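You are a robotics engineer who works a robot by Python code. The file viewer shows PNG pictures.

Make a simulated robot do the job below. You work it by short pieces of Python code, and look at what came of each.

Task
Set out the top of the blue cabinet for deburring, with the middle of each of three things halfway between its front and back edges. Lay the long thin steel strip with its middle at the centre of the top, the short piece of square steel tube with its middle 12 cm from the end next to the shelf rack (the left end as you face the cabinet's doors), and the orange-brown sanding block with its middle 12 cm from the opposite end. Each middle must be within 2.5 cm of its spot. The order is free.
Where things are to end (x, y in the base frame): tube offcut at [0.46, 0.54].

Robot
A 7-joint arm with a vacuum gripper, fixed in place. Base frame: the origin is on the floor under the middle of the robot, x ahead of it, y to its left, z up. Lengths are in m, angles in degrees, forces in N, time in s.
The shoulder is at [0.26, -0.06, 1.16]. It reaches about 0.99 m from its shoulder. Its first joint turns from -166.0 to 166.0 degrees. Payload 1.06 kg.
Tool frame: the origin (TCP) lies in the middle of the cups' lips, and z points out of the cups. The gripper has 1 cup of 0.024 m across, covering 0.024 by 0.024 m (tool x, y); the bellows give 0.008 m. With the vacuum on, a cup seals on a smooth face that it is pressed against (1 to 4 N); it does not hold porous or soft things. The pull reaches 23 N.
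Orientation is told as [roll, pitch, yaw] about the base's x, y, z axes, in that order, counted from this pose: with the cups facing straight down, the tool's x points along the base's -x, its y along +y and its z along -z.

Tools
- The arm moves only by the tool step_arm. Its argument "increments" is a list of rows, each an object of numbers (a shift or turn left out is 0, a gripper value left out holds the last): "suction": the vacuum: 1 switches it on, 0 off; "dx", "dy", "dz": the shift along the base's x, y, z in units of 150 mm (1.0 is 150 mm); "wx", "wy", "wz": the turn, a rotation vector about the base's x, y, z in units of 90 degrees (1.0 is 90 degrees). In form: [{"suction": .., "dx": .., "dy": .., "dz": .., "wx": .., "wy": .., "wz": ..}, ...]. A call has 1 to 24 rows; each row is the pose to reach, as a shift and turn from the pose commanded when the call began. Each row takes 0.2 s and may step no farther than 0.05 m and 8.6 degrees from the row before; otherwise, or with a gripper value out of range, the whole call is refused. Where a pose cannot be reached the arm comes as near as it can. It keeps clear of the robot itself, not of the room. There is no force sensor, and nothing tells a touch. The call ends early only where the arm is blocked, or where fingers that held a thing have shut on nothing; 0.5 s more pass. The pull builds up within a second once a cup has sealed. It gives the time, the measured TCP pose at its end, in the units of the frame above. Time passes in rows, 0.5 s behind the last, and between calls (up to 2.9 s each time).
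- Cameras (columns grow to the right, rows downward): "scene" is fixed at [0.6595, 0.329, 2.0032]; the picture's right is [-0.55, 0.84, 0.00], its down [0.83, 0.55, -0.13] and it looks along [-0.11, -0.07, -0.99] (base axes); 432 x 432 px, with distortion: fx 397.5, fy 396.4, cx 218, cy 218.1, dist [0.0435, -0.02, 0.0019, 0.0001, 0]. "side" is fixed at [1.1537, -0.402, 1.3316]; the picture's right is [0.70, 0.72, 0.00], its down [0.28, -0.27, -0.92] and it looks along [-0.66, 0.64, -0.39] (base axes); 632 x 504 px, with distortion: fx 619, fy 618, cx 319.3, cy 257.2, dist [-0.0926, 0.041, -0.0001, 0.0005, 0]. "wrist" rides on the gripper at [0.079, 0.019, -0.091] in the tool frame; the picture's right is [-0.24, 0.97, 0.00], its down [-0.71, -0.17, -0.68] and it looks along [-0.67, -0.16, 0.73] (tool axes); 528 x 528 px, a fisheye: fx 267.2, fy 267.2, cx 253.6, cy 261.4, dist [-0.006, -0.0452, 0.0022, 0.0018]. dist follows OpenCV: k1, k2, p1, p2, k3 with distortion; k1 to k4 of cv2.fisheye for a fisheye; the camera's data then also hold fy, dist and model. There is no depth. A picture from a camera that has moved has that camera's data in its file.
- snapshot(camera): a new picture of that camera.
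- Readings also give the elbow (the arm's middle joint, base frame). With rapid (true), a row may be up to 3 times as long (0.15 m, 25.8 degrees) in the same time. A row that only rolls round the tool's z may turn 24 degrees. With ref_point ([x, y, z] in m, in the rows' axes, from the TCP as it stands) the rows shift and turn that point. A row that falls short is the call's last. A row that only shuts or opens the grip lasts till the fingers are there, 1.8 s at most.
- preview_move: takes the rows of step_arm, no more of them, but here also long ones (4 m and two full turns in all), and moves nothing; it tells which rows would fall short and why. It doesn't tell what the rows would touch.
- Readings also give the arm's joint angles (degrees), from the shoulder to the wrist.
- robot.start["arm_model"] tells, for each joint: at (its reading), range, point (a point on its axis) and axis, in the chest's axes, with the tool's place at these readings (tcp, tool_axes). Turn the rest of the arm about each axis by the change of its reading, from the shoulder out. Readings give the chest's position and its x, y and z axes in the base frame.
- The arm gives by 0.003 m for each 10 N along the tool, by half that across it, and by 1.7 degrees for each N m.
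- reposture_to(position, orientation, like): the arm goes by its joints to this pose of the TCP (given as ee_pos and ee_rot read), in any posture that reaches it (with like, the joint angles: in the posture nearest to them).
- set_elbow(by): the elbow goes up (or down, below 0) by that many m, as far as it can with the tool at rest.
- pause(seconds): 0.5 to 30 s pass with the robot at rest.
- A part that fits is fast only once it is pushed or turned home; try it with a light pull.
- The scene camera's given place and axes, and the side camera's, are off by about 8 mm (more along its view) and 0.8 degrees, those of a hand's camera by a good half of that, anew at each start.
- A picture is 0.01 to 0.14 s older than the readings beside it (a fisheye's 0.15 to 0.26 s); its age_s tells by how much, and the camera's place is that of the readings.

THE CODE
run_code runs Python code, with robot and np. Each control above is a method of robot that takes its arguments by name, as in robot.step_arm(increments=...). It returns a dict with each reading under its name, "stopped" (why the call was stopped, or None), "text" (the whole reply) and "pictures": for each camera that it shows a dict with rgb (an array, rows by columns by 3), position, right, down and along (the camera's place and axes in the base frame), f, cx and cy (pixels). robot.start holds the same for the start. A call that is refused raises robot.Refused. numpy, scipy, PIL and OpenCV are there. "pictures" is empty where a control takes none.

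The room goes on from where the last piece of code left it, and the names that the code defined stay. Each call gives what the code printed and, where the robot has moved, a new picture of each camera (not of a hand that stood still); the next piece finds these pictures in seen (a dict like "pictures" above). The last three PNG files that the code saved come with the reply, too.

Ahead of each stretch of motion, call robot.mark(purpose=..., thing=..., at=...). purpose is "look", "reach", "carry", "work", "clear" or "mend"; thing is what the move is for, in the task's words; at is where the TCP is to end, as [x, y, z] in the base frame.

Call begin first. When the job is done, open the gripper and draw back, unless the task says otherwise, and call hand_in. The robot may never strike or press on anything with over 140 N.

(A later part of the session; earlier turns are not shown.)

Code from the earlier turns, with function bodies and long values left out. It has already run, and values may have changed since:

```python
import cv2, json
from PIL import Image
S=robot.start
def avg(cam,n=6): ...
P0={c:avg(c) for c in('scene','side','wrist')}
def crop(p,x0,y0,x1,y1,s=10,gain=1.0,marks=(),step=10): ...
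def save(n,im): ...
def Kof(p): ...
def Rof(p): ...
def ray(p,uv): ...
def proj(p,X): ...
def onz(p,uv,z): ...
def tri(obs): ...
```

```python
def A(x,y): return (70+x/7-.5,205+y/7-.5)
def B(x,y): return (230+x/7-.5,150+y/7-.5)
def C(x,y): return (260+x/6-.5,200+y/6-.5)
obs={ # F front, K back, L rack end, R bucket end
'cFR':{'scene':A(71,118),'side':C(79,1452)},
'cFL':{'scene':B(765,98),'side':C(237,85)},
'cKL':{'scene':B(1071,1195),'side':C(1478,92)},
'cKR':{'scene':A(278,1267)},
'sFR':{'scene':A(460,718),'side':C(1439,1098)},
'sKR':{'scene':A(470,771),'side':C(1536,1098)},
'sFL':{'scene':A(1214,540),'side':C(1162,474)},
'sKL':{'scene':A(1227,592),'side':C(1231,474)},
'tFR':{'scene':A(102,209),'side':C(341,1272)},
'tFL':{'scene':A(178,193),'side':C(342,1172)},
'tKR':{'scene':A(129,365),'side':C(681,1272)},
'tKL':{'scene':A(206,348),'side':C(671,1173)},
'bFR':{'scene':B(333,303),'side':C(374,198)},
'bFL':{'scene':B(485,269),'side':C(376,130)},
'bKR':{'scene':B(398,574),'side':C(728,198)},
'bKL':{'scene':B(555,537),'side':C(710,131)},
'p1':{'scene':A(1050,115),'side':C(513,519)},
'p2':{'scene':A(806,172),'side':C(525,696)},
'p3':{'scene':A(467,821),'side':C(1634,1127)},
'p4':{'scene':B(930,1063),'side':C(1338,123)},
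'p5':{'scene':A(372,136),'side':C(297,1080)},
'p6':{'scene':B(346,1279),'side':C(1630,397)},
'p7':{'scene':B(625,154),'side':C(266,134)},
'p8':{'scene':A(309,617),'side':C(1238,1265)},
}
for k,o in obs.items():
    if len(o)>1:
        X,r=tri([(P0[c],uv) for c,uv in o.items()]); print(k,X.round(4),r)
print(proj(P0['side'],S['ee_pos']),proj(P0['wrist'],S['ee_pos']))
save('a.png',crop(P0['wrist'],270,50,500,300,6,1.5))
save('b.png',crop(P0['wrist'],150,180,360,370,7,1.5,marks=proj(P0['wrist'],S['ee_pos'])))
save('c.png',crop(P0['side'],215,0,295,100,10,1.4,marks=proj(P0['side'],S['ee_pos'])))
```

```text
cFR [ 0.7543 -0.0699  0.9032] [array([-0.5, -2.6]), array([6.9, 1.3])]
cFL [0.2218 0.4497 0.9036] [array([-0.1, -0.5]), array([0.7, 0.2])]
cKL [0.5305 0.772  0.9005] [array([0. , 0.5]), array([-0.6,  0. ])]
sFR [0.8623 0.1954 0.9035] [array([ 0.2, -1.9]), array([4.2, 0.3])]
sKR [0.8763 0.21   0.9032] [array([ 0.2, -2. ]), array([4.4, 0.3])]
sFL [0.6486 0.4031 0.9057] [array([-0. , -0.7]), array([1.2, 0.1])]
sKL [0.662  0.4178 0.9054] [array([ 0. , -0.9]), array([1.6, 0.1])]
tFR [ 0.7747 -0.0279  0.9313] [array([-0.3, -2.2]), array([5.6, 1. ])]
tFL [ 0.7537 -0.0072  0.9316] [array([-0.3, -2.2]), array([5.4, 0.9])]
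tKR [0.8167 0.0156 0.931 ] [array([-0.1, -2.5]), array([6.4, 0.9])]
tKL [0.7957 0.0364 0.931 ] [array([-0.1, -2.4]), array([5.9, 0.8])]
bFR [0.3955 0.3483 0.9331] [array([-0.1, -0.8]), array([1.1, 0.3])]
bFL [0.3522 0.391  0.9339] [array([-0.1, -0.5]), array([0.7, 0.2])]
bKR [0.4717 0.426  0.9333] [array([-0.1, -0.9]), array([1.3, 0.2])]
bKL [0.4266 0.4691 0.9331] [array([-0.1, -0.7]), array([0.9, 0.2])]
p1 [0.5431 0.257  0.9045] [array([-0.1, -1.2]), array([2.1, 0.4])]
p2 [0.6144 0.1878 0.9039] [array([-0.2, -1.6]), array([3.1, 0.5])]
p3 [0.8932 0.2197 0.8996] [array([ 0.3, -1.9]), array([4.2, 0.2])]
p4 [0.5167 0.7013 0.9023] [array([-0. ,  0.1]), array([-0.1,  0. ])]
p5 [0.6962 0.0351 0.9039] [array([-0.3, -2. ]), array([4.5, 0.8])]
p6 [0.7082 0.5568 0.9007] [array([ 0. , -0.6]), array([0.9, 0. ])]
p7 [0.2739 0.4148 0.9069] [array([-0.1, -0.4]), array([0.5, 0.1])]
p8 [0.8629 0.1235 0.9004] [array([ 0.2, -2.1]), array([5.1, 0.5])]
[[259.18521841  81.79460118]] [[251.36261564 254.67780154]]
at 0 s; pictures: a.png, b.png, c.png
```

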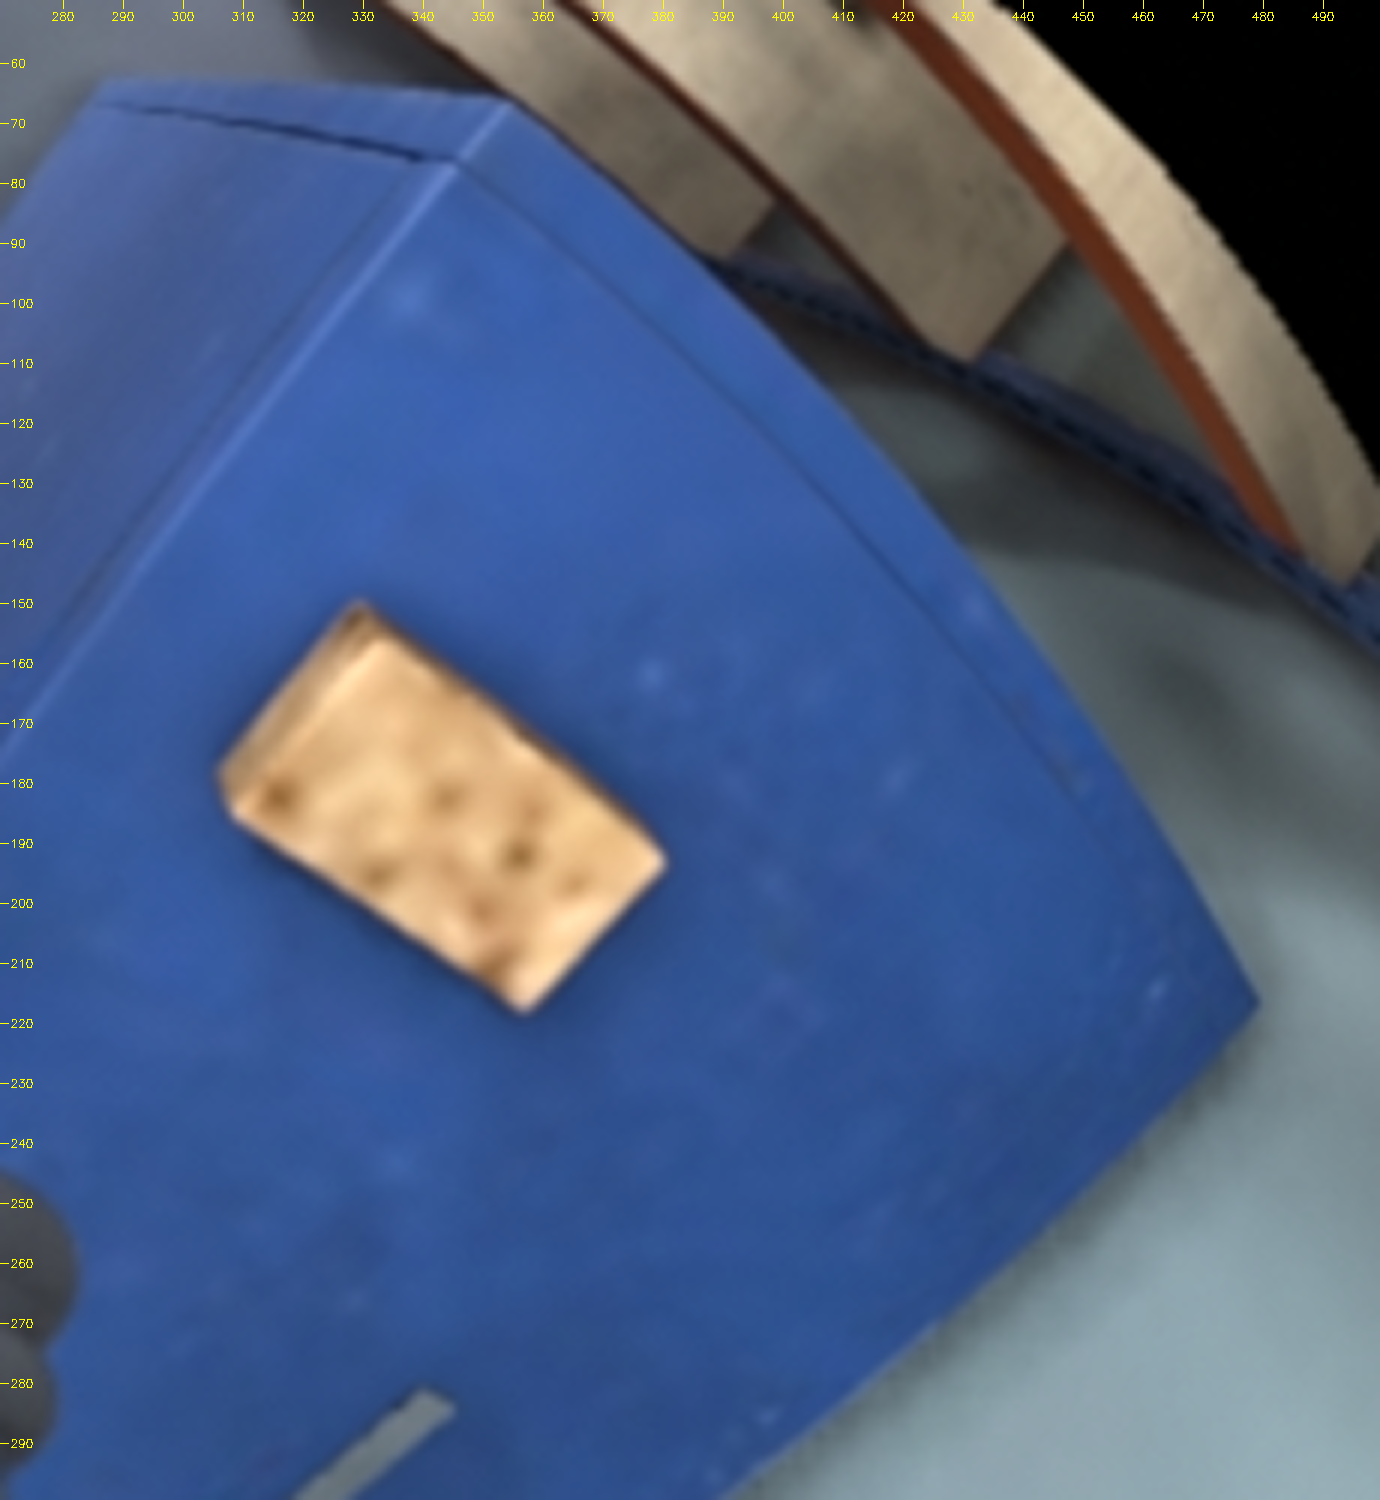

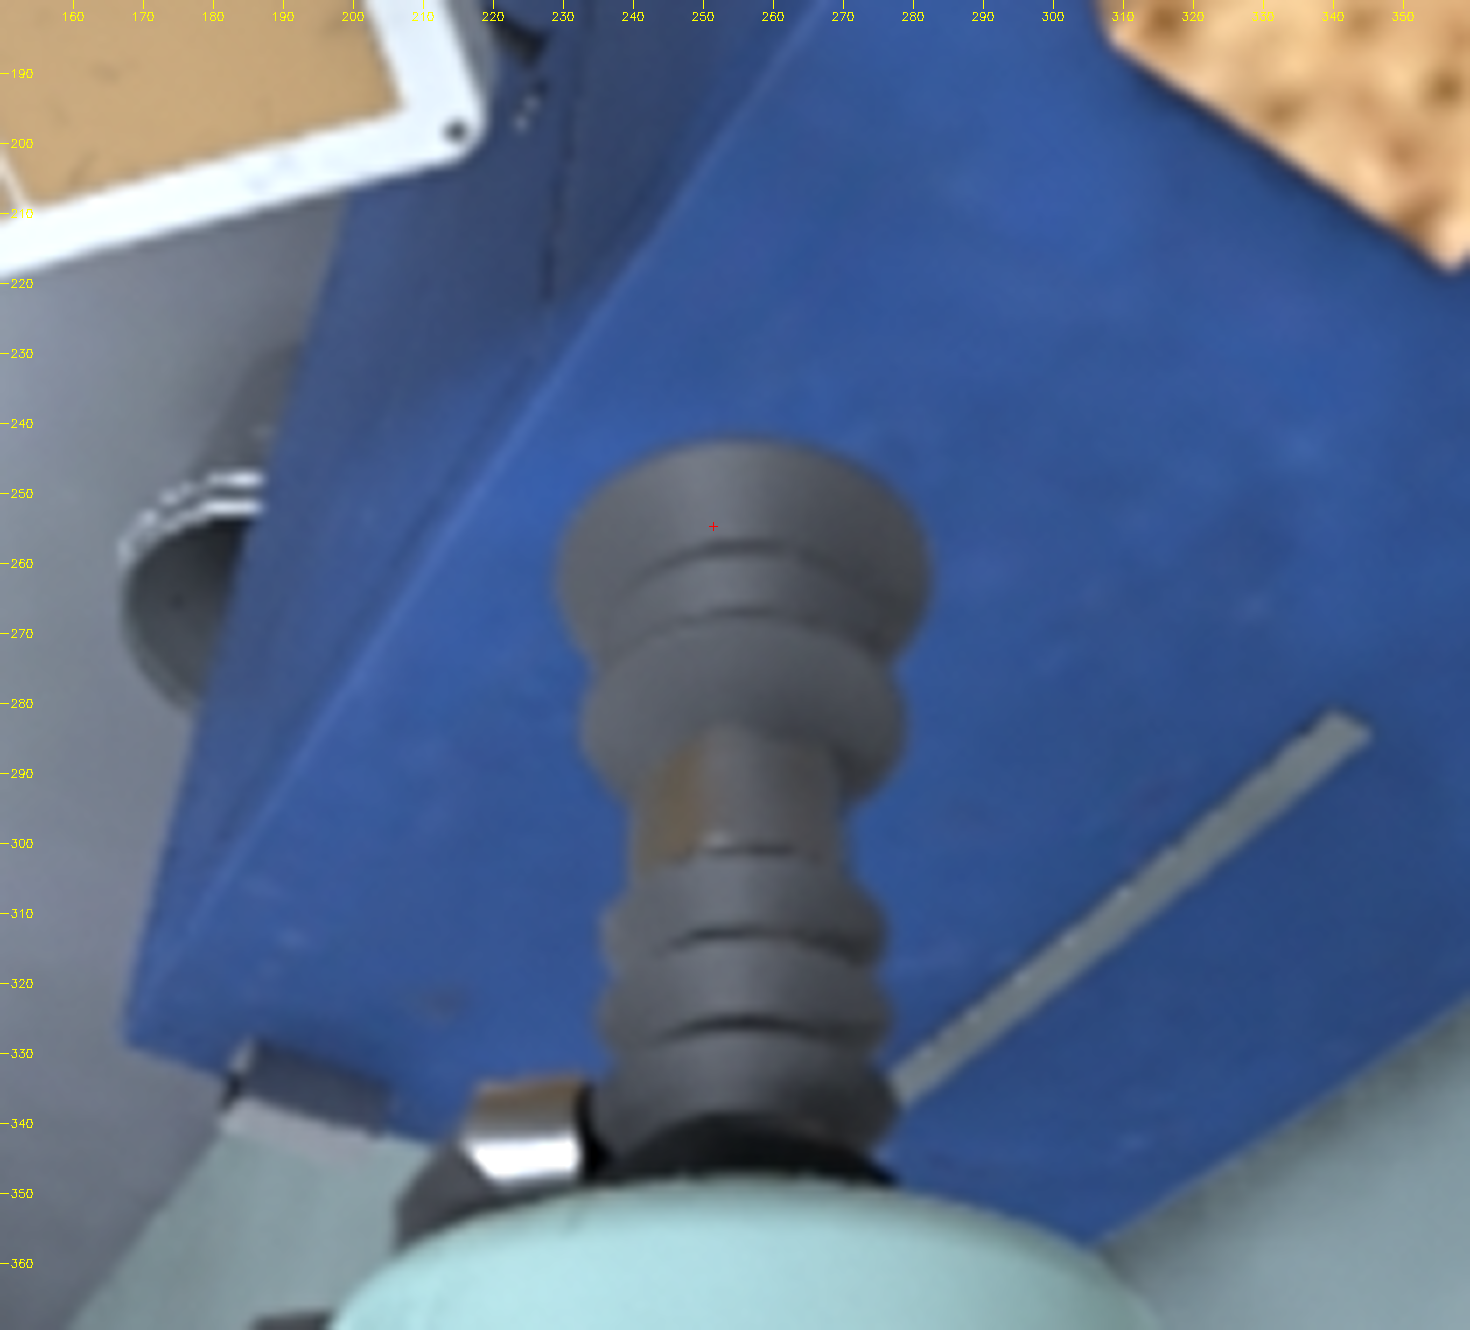

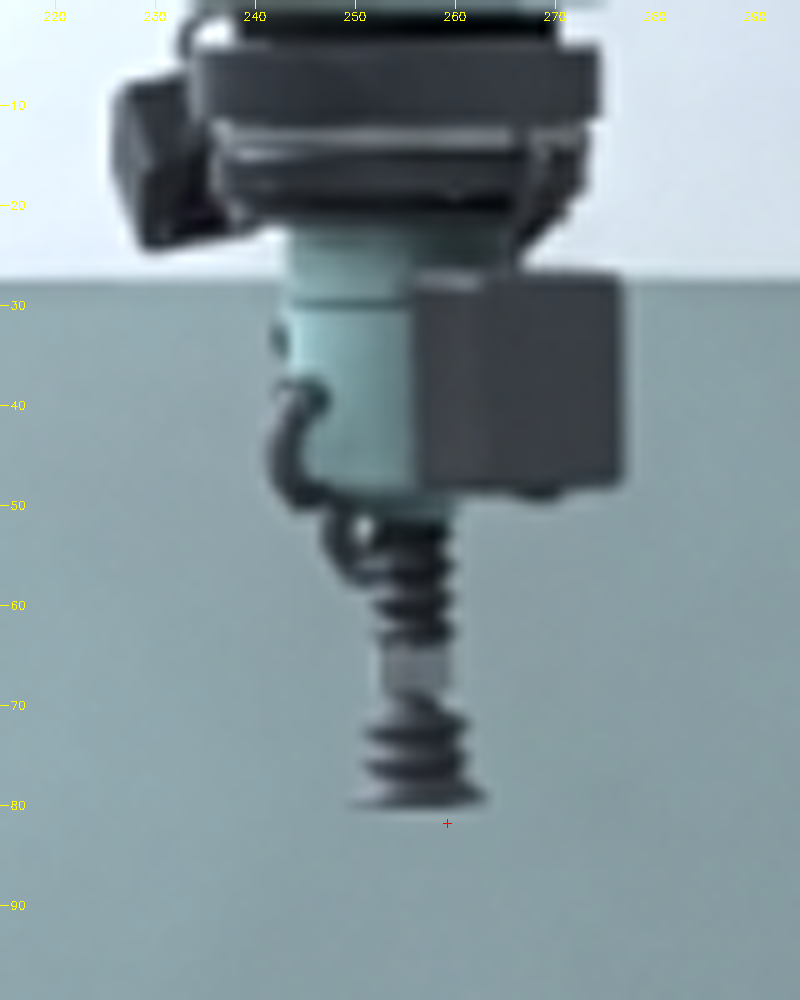

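```python
from scipy.optimize import least_squares
from scipy.spatial.transform import Rotation as Rot
def WA(x,y): return (270+x/6-.5,50+y/6-.5)
def WB(x,y): return (150+x/7-.5,180+y/7-.5)
w0={'cFL':WA(511,98),'cKL':WA(1262,1002),'cFR':WB(121,1043),'sFL':WA(424,1390),'sKL':WA(459,1410),'bFR':WA(230,817),'bFL':WA(380,637),'bKR':WA(525,1018),'bKL':WA(670,862),'p7':WA(408,298),'p4':WA(1157,990),'p6':WA(767,1416),'p9':WA(651,675),'screw':WB(456,131),'tFR':WB(218,1124),'tFL':WB(239,1097),'bs':WA(520,856)}
obs['p9']={'scene':B(610,461)}; obs['screw']={'scene':B(100,35)}; obs['bs']={'scene':B(470,457)}
for k,v in w0.items(): obs[k]['w0']=v
cams={'scene':P0['scene'],'side':P0['side'],'w0':P0['wrist']}
tcpobs=[('side',np.array(S['ee_pos']),(256.3,79.7))]
R0=np.diag([-1.,1,-1])
def Rtool(rpy): return Rot.from_euler('xyz',rpy,degrees=True).as_matrix()@R0
def corr(p,v):
    q=dict(p); R=Rof(p); U,_,Vt=np.linalg.svd(R); R=U@Vt
    q['position']=np.array(p['position'])+R.T@v[:3]
    R2=Rot.from_rotvec(v[3:]).as_matrix()@R
    q['right'],q['down'],q['along']=R2
    return q
# cup rim edge in the wrist picture
im=P0['wrist']['rgb']; g=(im[...,2]-im[...,0]).astype(np.float32)
from scipy.ndimage import map_coordinates
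rim=[]
for a in np.radians(np.arange(-185,6,10)):
    rr=np.arange(12,36,.1); xs=256+rr*np.cos(a); ys=262+rr*np.sin(a)
    v=map_coordinates(g,[ys,xs],order=1); th=(v[:20].mean()+v[-20:].mean())/2
    i=np.argmax(v>th); rim.append((xs[i],ys[i]))
rim=np.array(rim)
def BA(verbose=True):
    names=list(obs)
    def grp(k): return {'c':0,'p':0,'s':1,'t':2,'b':3}[k[0]] if k!='screw' else 4
    z0=np.array([.902,.905,.932,.932,.98])
    x0=np.r_[np.zeros(18),z0,np.concatenate([onz(cams[list(obs[k])[0]],list(obs[k].values())[0],z0[grp(k)])[:2] for k in names])]
    def unpack(x):
        cc={c:corr(p,x[0:6] if c.startswith('scene') else x[6:12] if c.startswith('side') else x[12:18]) for c,p in cams.items()}
        pts={k:np.r_[x[23+2*i:25+2*i],x[18+grp(k)]] for i,k in enumerate(names)}
        return cc,pts
    def res(x):
        cc,pts=unpack(x); r=[]
        sg=np.r_[.005,.005,.008,[np.radians(.5)]*3]
        r+= [x[0:6]/sg,x[6:12]/sg,x[12:18]/(sg*.6)]
        for k in names:
            for c,uv in obs[k].items(): r.append((proj(cc[c],pts[k])[0]-uv)/(.6 if c[0]=='w' else .4))
        for c,X,uv in tcpobs: r.append((proj(cc[c],X)[0]-uv)/.4)
        T=np.array(S['ee_pos'])
        r.append(np.array([np.linalg.norm(onz(cc['w0'],uv,T[2]+.0003)[:2]-T[:2])-.012 for uv in rim])/.0007)
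        return np.concatenate(r)
    s=least_squares(res,x0,loss='soft_l1',f_scale=2,x_scale=.01)
    cc,pts=unpack(s.x); sd=np.sqrt(np.diag(np.linalg.inv(s.jac.T@s.jac)))
    if verbose:
        print('cost',s.cost,len(s.fun))
        for i in range(3): print((s.x[6*i:6*i+3]*1000).round(1),np.degrees(s.x[6*i+3:6*i+6]).round(2))
        print('z',s.x[18:23].round(4),sd[18:23].round(4))
        for i,k in enumerate(names): print(k,pts[k].round(4),sd[23+2*i:25+2*i].round(4),{c:np.round(proj(cc[c],pts[k])[0]-uv,1).tolist() for c,uv in obs[k].items()})
        for c,X,uv in tcpobs: print('tcp',(proj(cc[c],X)[0]-uv).round(1))
    return s.x,cc,pts
X,cc,pts=BA()
def summary():
    for t in 'cstb':
        q=[pts[t+n] for n in('FR','FL','KL','KR')]
        u=(q[1]-q[0]+q[2]-q[3])/2; v=(q[3]-q[0]+q[2]-q[1])/2
        print(t,np.mean(q,0).round(4),[round(np.linalg.norm(q[i]-q[(i+1)%4]),4) for i in range(4)],np.degrees(np.arctan2(u[1],u[0])).round(2),np.degrees(np.arctan2(v[1],v[0])).round(2))
    q=[pts['c'+n] for n in('FR','FL','KL','KR')]; u=(q[1]-q[0]+q[2]-q[3])/2; L=np.linalg.norm(u); u/=L; c=np.mean(q,0)
    print('targets tube',c+u*(L/2-.12),'strip',c,'block',c-u*(L/2-.12))
    return c,u,L
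cen,U,L=summary()
```

```text
cost 17.47869055029541 174
[ 2.5 -1.1 -3.2] [-0.04 -0.24 -1.05]
[3.  0.8 4.7] [ 0.05 -0.17  0.22]
[-1.6 -3.3  1.9] [-0.02  0.24  0.27]
z [0.8996 0.9033 0.9284 0.9285 0.9693] [0.0019 0.002  0.0018 0.0017 0.0024]
cFR [ 0.7488 -0.0667  0.8996] [0.0031 0.0028] {'scene': [-0.2, -0.3], 'side': [0.2, -0.1], 'w0': [-0.6, 0.2]}
cFL [0.2179 0.4615 0.8996] [0.0018 0.0015] {'scene': [-0.3, -0.3], 'side': [0.3, -0.9], 'w0': [-0.1, 0.1]}
cKL [0.5338 0.7787 0.8996] [0.0027 0.0032] {'scene': [-0.0, 0.2], 'side': [-0.2, -0.3], 'w0': [0.1, 0.6]}
cKR [1.0649 0.2513 0.8996] [0.0047 0.003 ] {'scene': [-0.0, 0.0]}
sFR [0.8612 0.1962 0.9033] [0.0035 0.0023] {'scene': [-0.1, -0.0], 'side': [0.0, -0.1]}
sKR [0.8753 0.2103 0.9033] [0.0035 0.0024] {'scene': [-0.1, -0.2], 'side': [0.1, -0.1]}
sFL [0.6488 0.4083 0.9033] [0.0025 0.0018] {'scene': [0.1, 0.4], 'side': [-0.2, 0.1], 'w0': [-0.0, -0.1]}
sKL [0.6625 0.4223 0.9033] [0.0026 0.0018] {'scene': [-0.1, 0.0], 'side': [0.0, 0.1], 'w0': [0.1, -0.5]}
tFR [ 0.7707 -0.0246  0.9284] [0.0032 0.0027] {'scene': [-0.1, 0.4], 'side': [-0.2, -0.1], 'w0': [0.1, 0.3]}
tFL [ 0.7495 -0.0038  0.9284] [0.0031 0.0026] {'scene': [-0.1, 0.2], 'side': [-0.2, -0.0], 'w0': [0.5, -0.2]}
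tKR [0.8127 0.0181 0.9284] [0.0033 0.0026] {'scene': [0.1, -0.2], 'side': [0.1, 0.1]}
tKL [0.7919 0.0391 0.9284] [0.0032 0.0025] {'scene': [0.1, -0.2], 'side': [0.1, 0.1]}
bFR [0.3918 0.3579 0.9285] [0.0015 0.0011] {'scene': [0.1, 0.0], 'side': [0.0, -0.3], 'w0': [-0.2, 0.2]}
bFL [0.3486 0.4013 0.9285] [0.0015 0.0012] {'scene': [-0.0, 0.1], 'side': [-0.0, -0.0], 'w0': [-0.1, -0.1]}
bKR [0.4694 0.4348 0.9285] [0.0018 0.0015] {'scene': [0.3, -0.2], 'side': [0.2, 0.3], 'w0': [-0.3, 0.0]}
bKL [0.4246 0.4786 0.9285] [0.0017 0.0016] {'scene': [0.1, -0.2], 'side': [0.2, 0.1], 'w0': [-0.2, 0.1]}
p1 [0.5398 0.2642 0.8996] [0.0021 0.0015] {'scene': [0.2, 0.1], 'side': [-0.1, 0.2]}
p2 [0.6109 0.1936 0.8996] [0.0023 0.0017] {'scene': [0.1, -0.1], 'side': [0.0, 0.2]}
p3 [0.8924 0.2201 0.8996] [0.0036 0.0024] {'scene': [0.0, -0.1], 'side': [0.0, 0.0]}
p4 [0.5189 0.709  0.8996] [0.0025 0.0028] {'scene': [0.0, -0.0], 'side': [-0.0, 0.2], 'w0': [0.1, 0.0]}
p5 [0.6917 0.0399 0.8996] [0.0028 0.0023] {'scene': [0.2, 0.2], 'side': [-0.1, 0.1]}
p6 [0.7102 0.5603 0.8996] [0.0029 0.0024] {'scene': [0.0, -0.0], 'side': [-0.0, 0.1], 'w0': [0.2, 0.0]}
p7 [0.2694 0.4266 0.8996] [0.0016 0.0013] {'scene': [-0.1, 0.2], 'side': [-0.0, 0.4], 'w0': [0.1, -0.4]}
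p8 [0.861  0.1247 0.8996] [0.0035 0.0025] {'scene': [-0.0, -0.0], 'side': [0.0, -0.0]}
p9 [0.3812 0.4851 0.8996] [0.0018 0.0017] {'scene': [-0.2, 0.0], 'w0': [0.1, -0.2]}
screw [0.3601 0.2272 0.9693] [0.0015 0.0011] {'scene': [0.1, 0.1], 'w0': [-0.2, 0.0]}
bs [0.4161 0.4345 0.9285] [0.0017 0.0014] {'scene': [-0.1, 0.0], 'w0': [0.0, -0.1]}
tcp [-0.3 -0. ]
c [0.6413 0.3562 0.8996] [np.float64(0.7489), np.float64(0.4477), np.float64(0.7484), np.float64(0.4484)] 135.17 45.14
s [0.7619 0.3093 0.9033] [np.float64(0.3002), np.float64(0.0196), np.float64(0.3004), np.float64(0.0199)] 135.09 45.35
t [0.7812 0.0072 0.9284] [np.float64(0.0297), np.float64(0.0603), np.float64(0.0296), np.float64(0.0599)] 135.03 45.36
b [0.4086 0.4181 0.9285] [np.float64(0.0613), np.float64(0.1084), np.float64(0.0626), np.float64(0.1093)] 135.27 45.12
targets tube [0.46097708 0.53547721 0.89962008] strip [0.64134519 0.35618911 0.89962008] block [0.82171329 0.17690101 0.89962008]
at 0 s; pictures: none, as the robot has not moved
```

```python
from scipy.interpolate import BSpline
cmd={'p':np.array(S['ee_pos']),'yaw':0.}
def rows_for(ctrl,yaw=None,n=None,suction=None,vmax=.044):
    P=np.array([cmd['p']]+[np.array(c,float) for c in ctrl]); k=min(2,len(P)-1)
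    t=np.r_[[0]*k,np.linspace(0,1,len(P)-k+1),[1]*k]
    Q=BSpline(t,P,k)(np.linspace(0,1,800)); s=np.r_[0,np.cumsum(np.linalg.norm(np.diff(Q,axis=0),axis=1))]
    dyaw=0 if yaw is None else yaw-cmd['yaw']
    def prof(n):
        x=(np.arange(n)+.5); w=np.sin(np.pi/2*np.minimum(1,np.minimum(x,n-x)/min(4,n/2))); return np.cumsum(w)/w.sum()
    if n is None:
        n=2
        while np.diff(np.r_[0,prof(n)]).max()*max(s[-1]/vmax,abs(dyaw)/8)>1: n+=1
    rows=[]
    for f in prof(n):
        d=(np.array([np.interp(f*s[-1],s,Q[:,i]) for i in range(3)])-cmd['p'])/.15
        r={'dx':float(d[0]),'dy':float(d[1]),'dz':float(d[2]),'wz':float(f*dyaw/90)}
        if suction is not None: r['suction']=suction
        rows.append(r)
    return rows
def run(rows):
    r=robot.step_arm(increments=rows); l=rows[-1]
    cmd['p']=cmd['p']+.15*np.array([l.get(k,0) for k in('dx','dy','dz')]); cmd['yaw']+=90*l.get('wz',0)
    print(r['text'],'\nstopped',r['stopped'],'cmd',cmd); return r
sc=np.mean([pts['s'+n] for n in('FR','FL','KL','KR')],0)
goal=np.r_[sc[:2],.935]
rows=rows_for([[sc[0]-.03,sc[1],1.11],goal],yaw=-31.5)
pv=robot.preview_move(increments=rows); print(len(rows),pv['text'])
```

```text
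16 every row is in reach
at 0 s; pictures: scene, wrist, side
```

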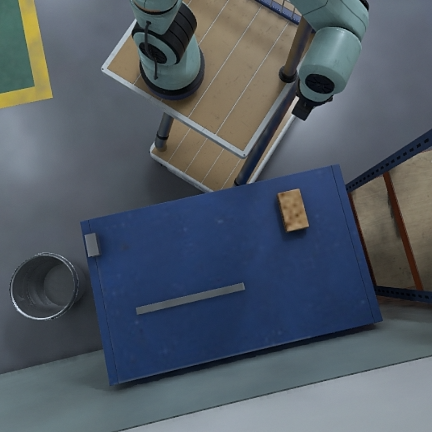

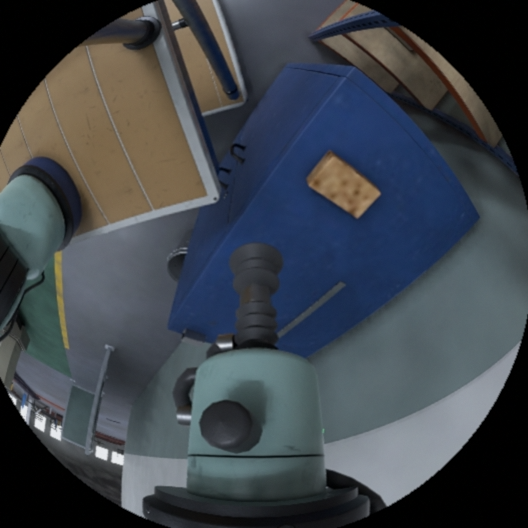

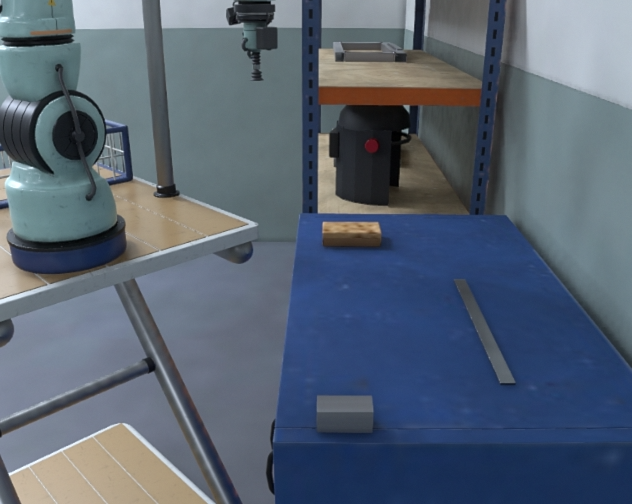

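```python
robot.mark(purpose='reach',thing='long thin steel strip',at=[float(sc[0]),float(sc[1]),.903])
r1=run(rows)
P1={c:avg(c,4) for c in('scene','side','wrist')}
w=corr(P1['wrist'],X[12:18])
save('a.png',crop(P1['wrist'],0,0,528,528,3,1.4,marks=proj(w,np.array(list(pts.values()))),step=20))
save('b.png',crop(P1['side'],430,240,540,400,9,1.4,marks=proj(cc['side'],r1['ee_pos'])))
```

```text
time_s: 4.3
ee_pos: [0.7605, 0.3088, 0.9365]
ee_rot: [-0.2, 0.2, -31.4]
joint angles: [-50.1, 53.2, -12.0, 85.1, 14.1, 43.3, 64.0]
elbow: [0.4956, 0.2075, 1.3786]
joints allow a turn about the tool's z of: [130.0, -290.0]
chest position: [0.2611, 0.0009, 1.159]
chest axes: [[1.0, 0.0, -0.0011], [0.0, 1.0, -0.0006], [0.0011, 0.0006, 1.0]] 
stopped None cmd {'p': array([0.7619491 , 0.30928455, 0.935     ]), 'yaw': -31.499999999999996}
at 4 s; pictures: scene, wrist, side, a.png, b.png
```

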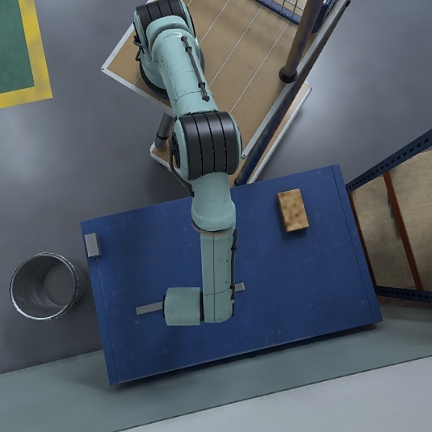

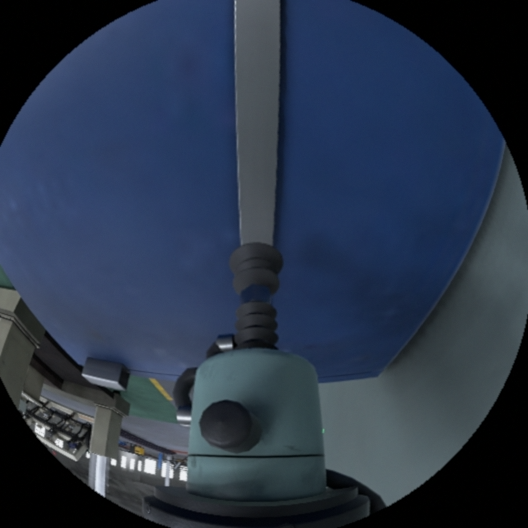

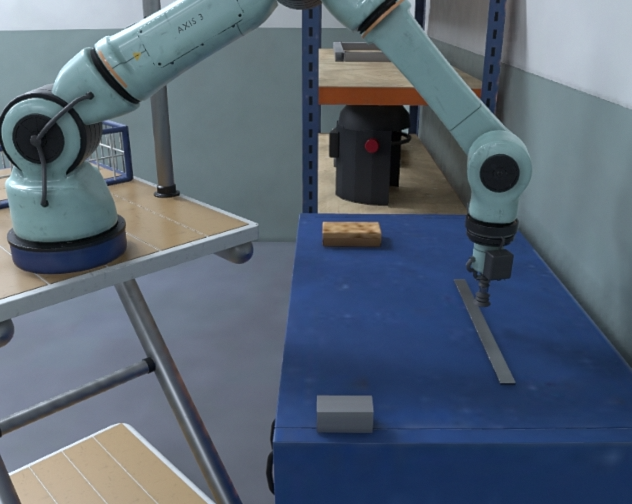

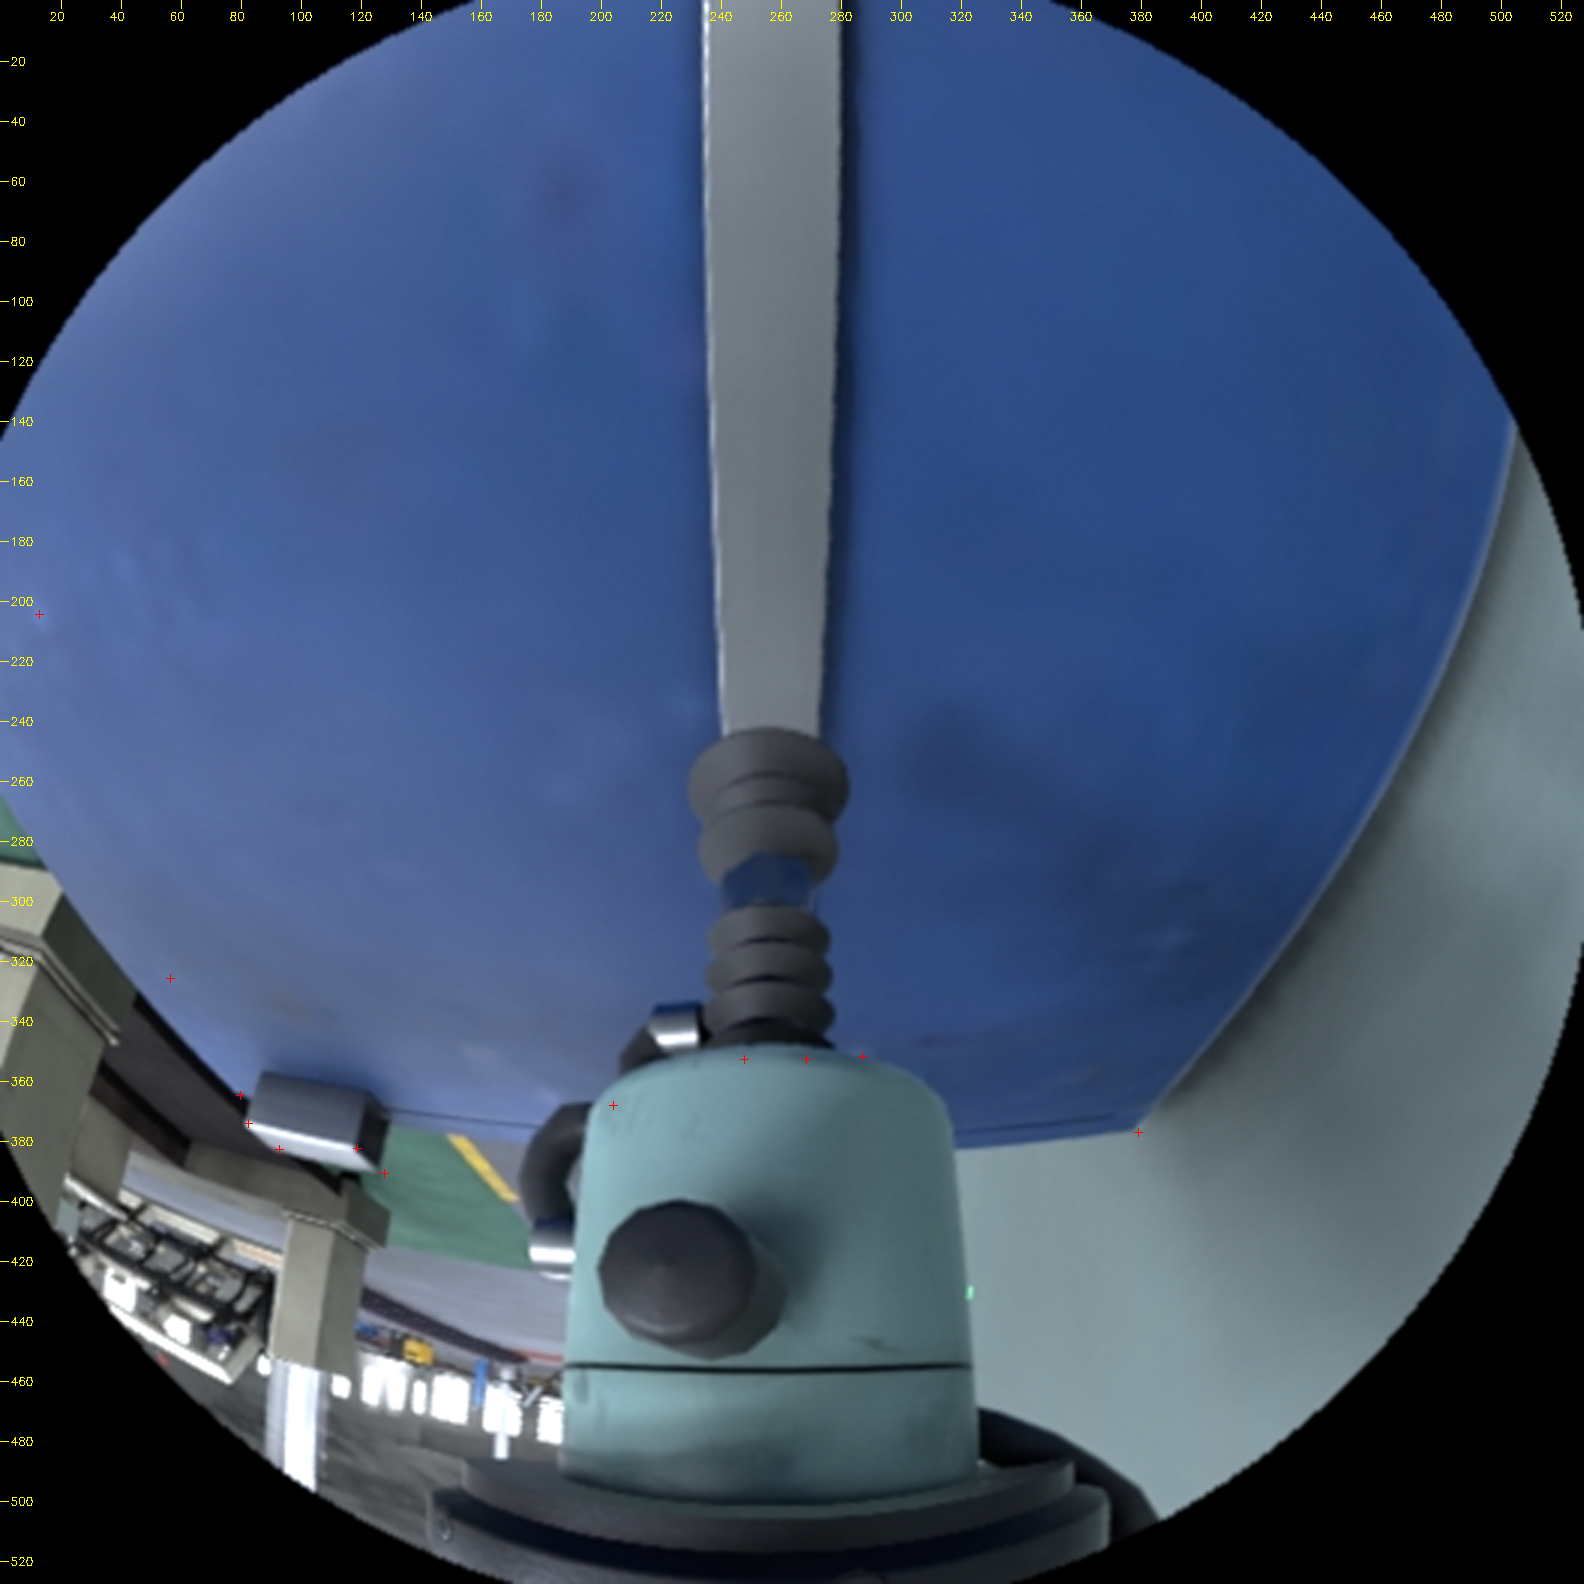

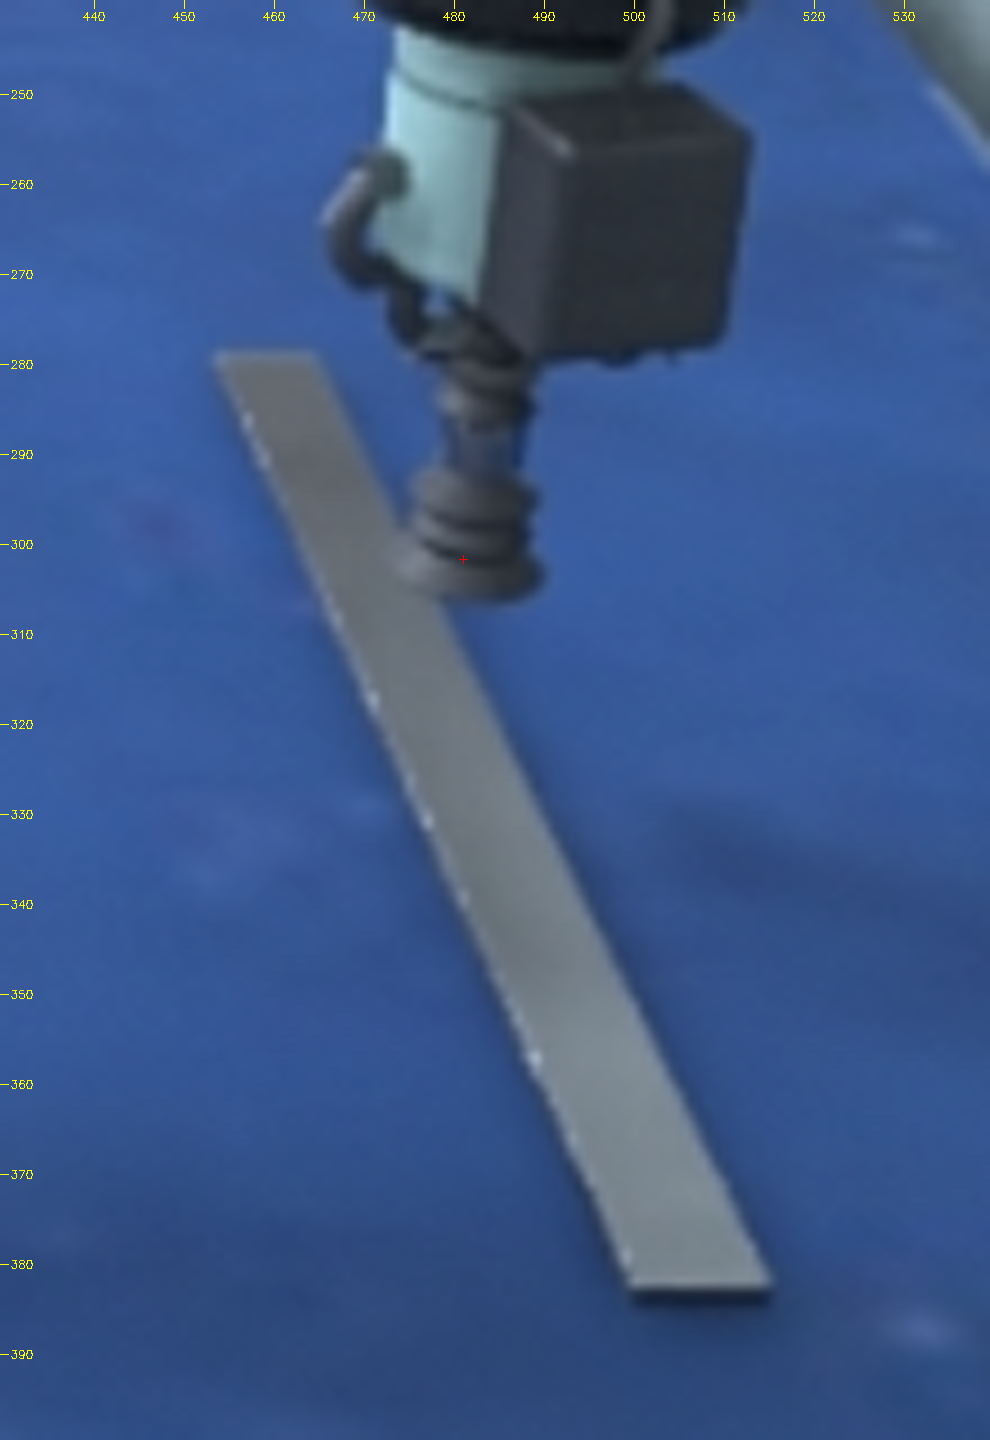

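```python
sn=robot.snapshot(camera='wrist'); print(sn['text'],sn.keys())
print(r1['pictures'].keys())
print(P1['wrist']['position'], r1['pictures']['wrist']['position'] if 'wrist' in r1['pictures'] else None)
# TCP from wrist cam pose
t_in_cam=Rof(P0['wrist'])@(np.array(S['ee_pos'])-P0['wrist']['position'])
def tcp_of(p): return p['position']+Rof(p).T@t_in_cam
T1=tcp_of(P1['wrist']); print('tcp',T1)
V=np.array([U[1],-U[0],0])
im=P1['wrist']['rgb'][...,0]
for y in range(10,240,25):
    l=im[y-2:y+3].mean(0); d=np.diff(l); i=225+np.argmax(d[225:250]); j=265+np.argmin(d[265:290])
    def sub(i): return i+.5+.5*(d[i-1]-d[i+1])/(d[i-1]-2*d[i]+d[i+1])
    a=onz(w,(sub(i),y),.9033)-T1; b=onz(w,(sub(j),y),.9033)-T1
    print(y,round(a@U,4),round(a@V,4),round(b@V,4),'width',round((b-a)@V,4),'mid',round((a+b)@V/2,4))
cams['w1']=P1['wrist']
def W3(x,y): return (x/3-.5,y/3-.5)
obs['cKR']['w1']=W3(1137,1128); obs['tFL']['w1']=W3(244,1123); obs['tKL']['w1']=W3(353,1147); obs['tKR']['w1']=W3(380,1173)
tcpobs.append(('side',T1,(430+469/9-.5,240+572/9-.5)))
X,cc,pts=BA(False); print(X[18:23]); cen,U,L=summary()
```

```text
taken dict_keys(['stopped', 'text', 'taken', 'pictures'])
dict_keys([])
[0.7034 0.3662 1.0268] None
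tcp [0.76085902 0.30685258 0.93437786]
10 0.1122 -0.0092 0.0095 width 0.0187 mid 0.0002
35 0.0982 -0.0092 0.0095 width 0.0187 mid 0.0002
60 0.0855 -0.0092 0.0095 width 0.0187 mid 0.0001
85 0.0735 -0.0093 0.0094 width 0.0188 mid 0.0001
110 0.0615 -0.0094 0.0096 width 0.0189 mid 0.0001
135 0.0494 -0.0092 0.0095 width 0.0187 mid 0.0001
160 0.0367 -0.0092 0.0096 width 0.0188 mid 0.0002
185 0.0231 -0.0092 0.0096 width 0.0188 mid 0.0002
210 0.0083 -0.0094 0.0095 width 0.0189 mid 0.0001
235 -0.0085 -0.0095 0.0092 width 0.0188 mid -0.0001
[0.89907127 0.90274224 0.927983   0.92827136 0.96952436]
c [0.64   0.356  0.8991] [np.float64(0.7477), np.float64(0.447), np.float64(0.7464), np.float64(0.4481)] 135.06 45.06
s [0.7605 0.3087 0.9027] [np.float64(0.2997), np.float64(0.0195), np.float64(0.2999), np.float64(0.0199)] 134.97 45.2
t [0.7791 0.007  0.928 ] [np.float64(0.0296), np.float64(0.0603), np.float64(0.0297), np.float64(0.0598)] 134.96 45.18
b [0.408  0.418  0.9283] [np.float64(0.0612), np.float64(0.1082), np.float64(0.0625), np.float64(0.1091)] 135.14 45.0
targets tube [0.460529   0.53510252 0.89907127] strip [0.63997026 0.35601696 0.89907127] block [0.81941152 0.17693139 0.89907127]
at 4 s; pictures: none, as the robot has not moved
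```

```python
t_in_cam=Rof(P0['wrist'])@(Rtool([0,.05,.1])@-np.array([.079,.019,.091]))
T0=tcp_of(P0['wrist']); T1=tcp_of(P1['wrist']); print(T0,T1)
S=dict(S); S['ee_pos']=list(T0)
tcpobs[0]=('side',T0,tcpobs[0][2]); tcpobs[1]=('side',T1,tcpobs[1][2])
X,cc,pts=BA(False); print(X[:18].round(4),X[18:23]); cen,U,L=summary()
print([ (proj(cc[c],x)[0]-uv).round(1) for c,x,uv in tcpobs])
```

```text
[0.2784072  0.3055364  1.38193182] [0.76127229 0.3091575  1.11778522]
[ 3.200e-03 -1.070e-02 -1.825e-01 -1.280e-02 -4.600e-03 -1.700e-02
  5.600e-03 -1.675e-01 -6.210e-02  0.000e+00 -1.200e-03  3.400e-03
 -4.000e-04  1.212e-01 -1.309e-01 -1.000e-04  3.900e-03  5.200e-03] [1.08254306 1.08607177 1.11124567 1.11152103 1.15200506]
c [0.6399 0.3576 1.0825] [np.float64(0.7475), np.float64(0.4462), np.float64(0.7438), np.float64(0.4464)] 135.23 45.27
s [0.7608 0.3108 1.0861] [np.float64(0.2992), np.float64(0.0195), np.float64(0.2994), np.float64(0.0199)] 135.16 45.41
t [0.7806 0.0096 1.1112] [np.float64(0.0296), np.float64(0.0602), np.float64(0.0296), np.float64(0.0597)] 135.12 45.47
b [0.4082 0.4191 1.1115] [np.float64(0.0612), np.float64(0.1081), np.float64(0.0625), np.float64(0.109)] 135.35 45.1
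targets tube [0.46043195 0.53563176 1.08254306] strip [0.63993711 0.35758365 1.08254306] block [0.81944227 0.17953554 1.08254306]
[array([-0.6, -0.6]), array([-0. ,  0.2])]
at 4 s; pictures: none, as the robot has not moved
```

```python
t_in_cam=Rof(P0['wrist'])@(Rtool([0,.05,.1])@-np.array([.079,.019,-.091]))
T0=tcp_of(P0['wrist']); T1=tcp_of(P1['wrist']); print(T0,T1)
S['ee_pos']=list(T0)
tcpobs[0]=('side',T0,tcpobs[0][2]); tcpobs[1]=('side',T1,tcpobs[1][2])
X,cc,pts=BA(False); print(X[:18].round(4),X[18:23]); cen,U,L=summary()
print([ (proj(cc[c],x)[0]-uv).round(1) for c,x,uv in tcpobs])
w=corr(P1['wrist'],X[12:18])
for y in (60,160,210):
    l=im[y-2:y+3].mean(0); d=np.diff(l); i=225+np.argmax(d[225:250]); j=265+np.argmin(d[265:290])
    a=onz(w,(sub(i),y),.903)-T1; b=onz(w,(sub(j),y),.903)-T1
    print(y,round(a@U,4),'width',round((b-a)@V,4),'mid',round((a+b)@V/2,4))
```

```text
[0.27824616 0.30553504 1.199932  ] [0.7607193  0.30862995 0.93580315]
[ 0.0034 -0.0009 -0.0034 -0.0015 -0.0051 -0.0195  0.0019 -0.0008  0.0064
  0.0009 -0.004   0.0026 -0.0004 -0.0032  0.0003 -0.0019  0.0047  0.0036] [0.90039492 0.90409891 0.92930822 0.92953849 0.9705317 ]
c [0.6397 0.3576 0.9004] [np.float64(0.7485), np.float64(0.4475), np.float64(0.7472), np.float64(0.4485)] 135.09 45.11
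s [0.7604 0.3103 0.9041] [np.float64(0.3), np.float64(0.0195), np.float64(0.3002), np.float64(0.0199)] 135.01 45.25
t [0.7792 0.0083 0.9293] [np.float64(0.0296), np.float64(0.0603), np.float64(0.0297), np.float64(0.0599)] 134.99 45.23
b [0.4074 0.4195 0.9295] [np.float64(0.0612), np.float64(0.1083), np.float64(0.0626), np.float64(0.1092)] 135.18 45.04
targets tube [0.45988953 0.53686418 0.90039492] strip [0.63972661 0.35761936 0.90039492] block [0.81956369 0.17837454 0.90039492]
[array([-0.4, -0.2]), array([-0.1,  0.2])]
60 0.0854 width 0.0189 mid 0.0002
160 0.036 width 0.019 mid 0.0002
210 0.0072 width 0.0191 mid 0.0001
at 4 s; pictures: none, as the robot has not moved
```

```python
cmd['p']=T1.copy()
g=[.7605,.3092,.8985]
robot.mark(purpose='reach',thing='long thin steel strip',at=g)
rows=rows_for([g],n=5)
for r in rows[3:]: r['suction']=1
r2=run(rows)
P2={c:avg(c,3) for c in('side','wrist')}
print(tcp_of(P2['wrist']))
save('a.png',np.hstack([crop(P1['wrist'],190,200,340,450,5,1.6),crop(P2['wrist'],190,200,340,450,5,1.6)]))
save('b.png',crop(P2['side'],430,240,540,400,9,1.4,marks=proj(cc['side'],r2['ee_pos'])))
```

```text
time_s: 5.5
ee_pos: [0.7592, 0.3091, 0.9003]
ee_rot: [-0.1, 0.2, -31.4]
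joint angles: [-49.8, 56.6, -11.2, 84.4, 14.6, 40.3, 63.8]
elbow: [0.5013, 0.2151, 1.3555]
joints allow a turn about the tool's z of: [130.0, -290.0]
chest position: [0.2611, 0.0009, 1.159]
chest axes: [[1.0, 0.0, -0.0011], [0.0, 1.0, -0.0006], [0.0011, 0.0006, 1.0]] 
stopped None cmd {'p': array([0.7605, 0.3092, 0.8985]), 'yaw': -31.499999999999996}
[0.75992596 0.3098608  0.9007608 ]
at 6 s; pictures: scene, wrist, side, a.png, b.png
```

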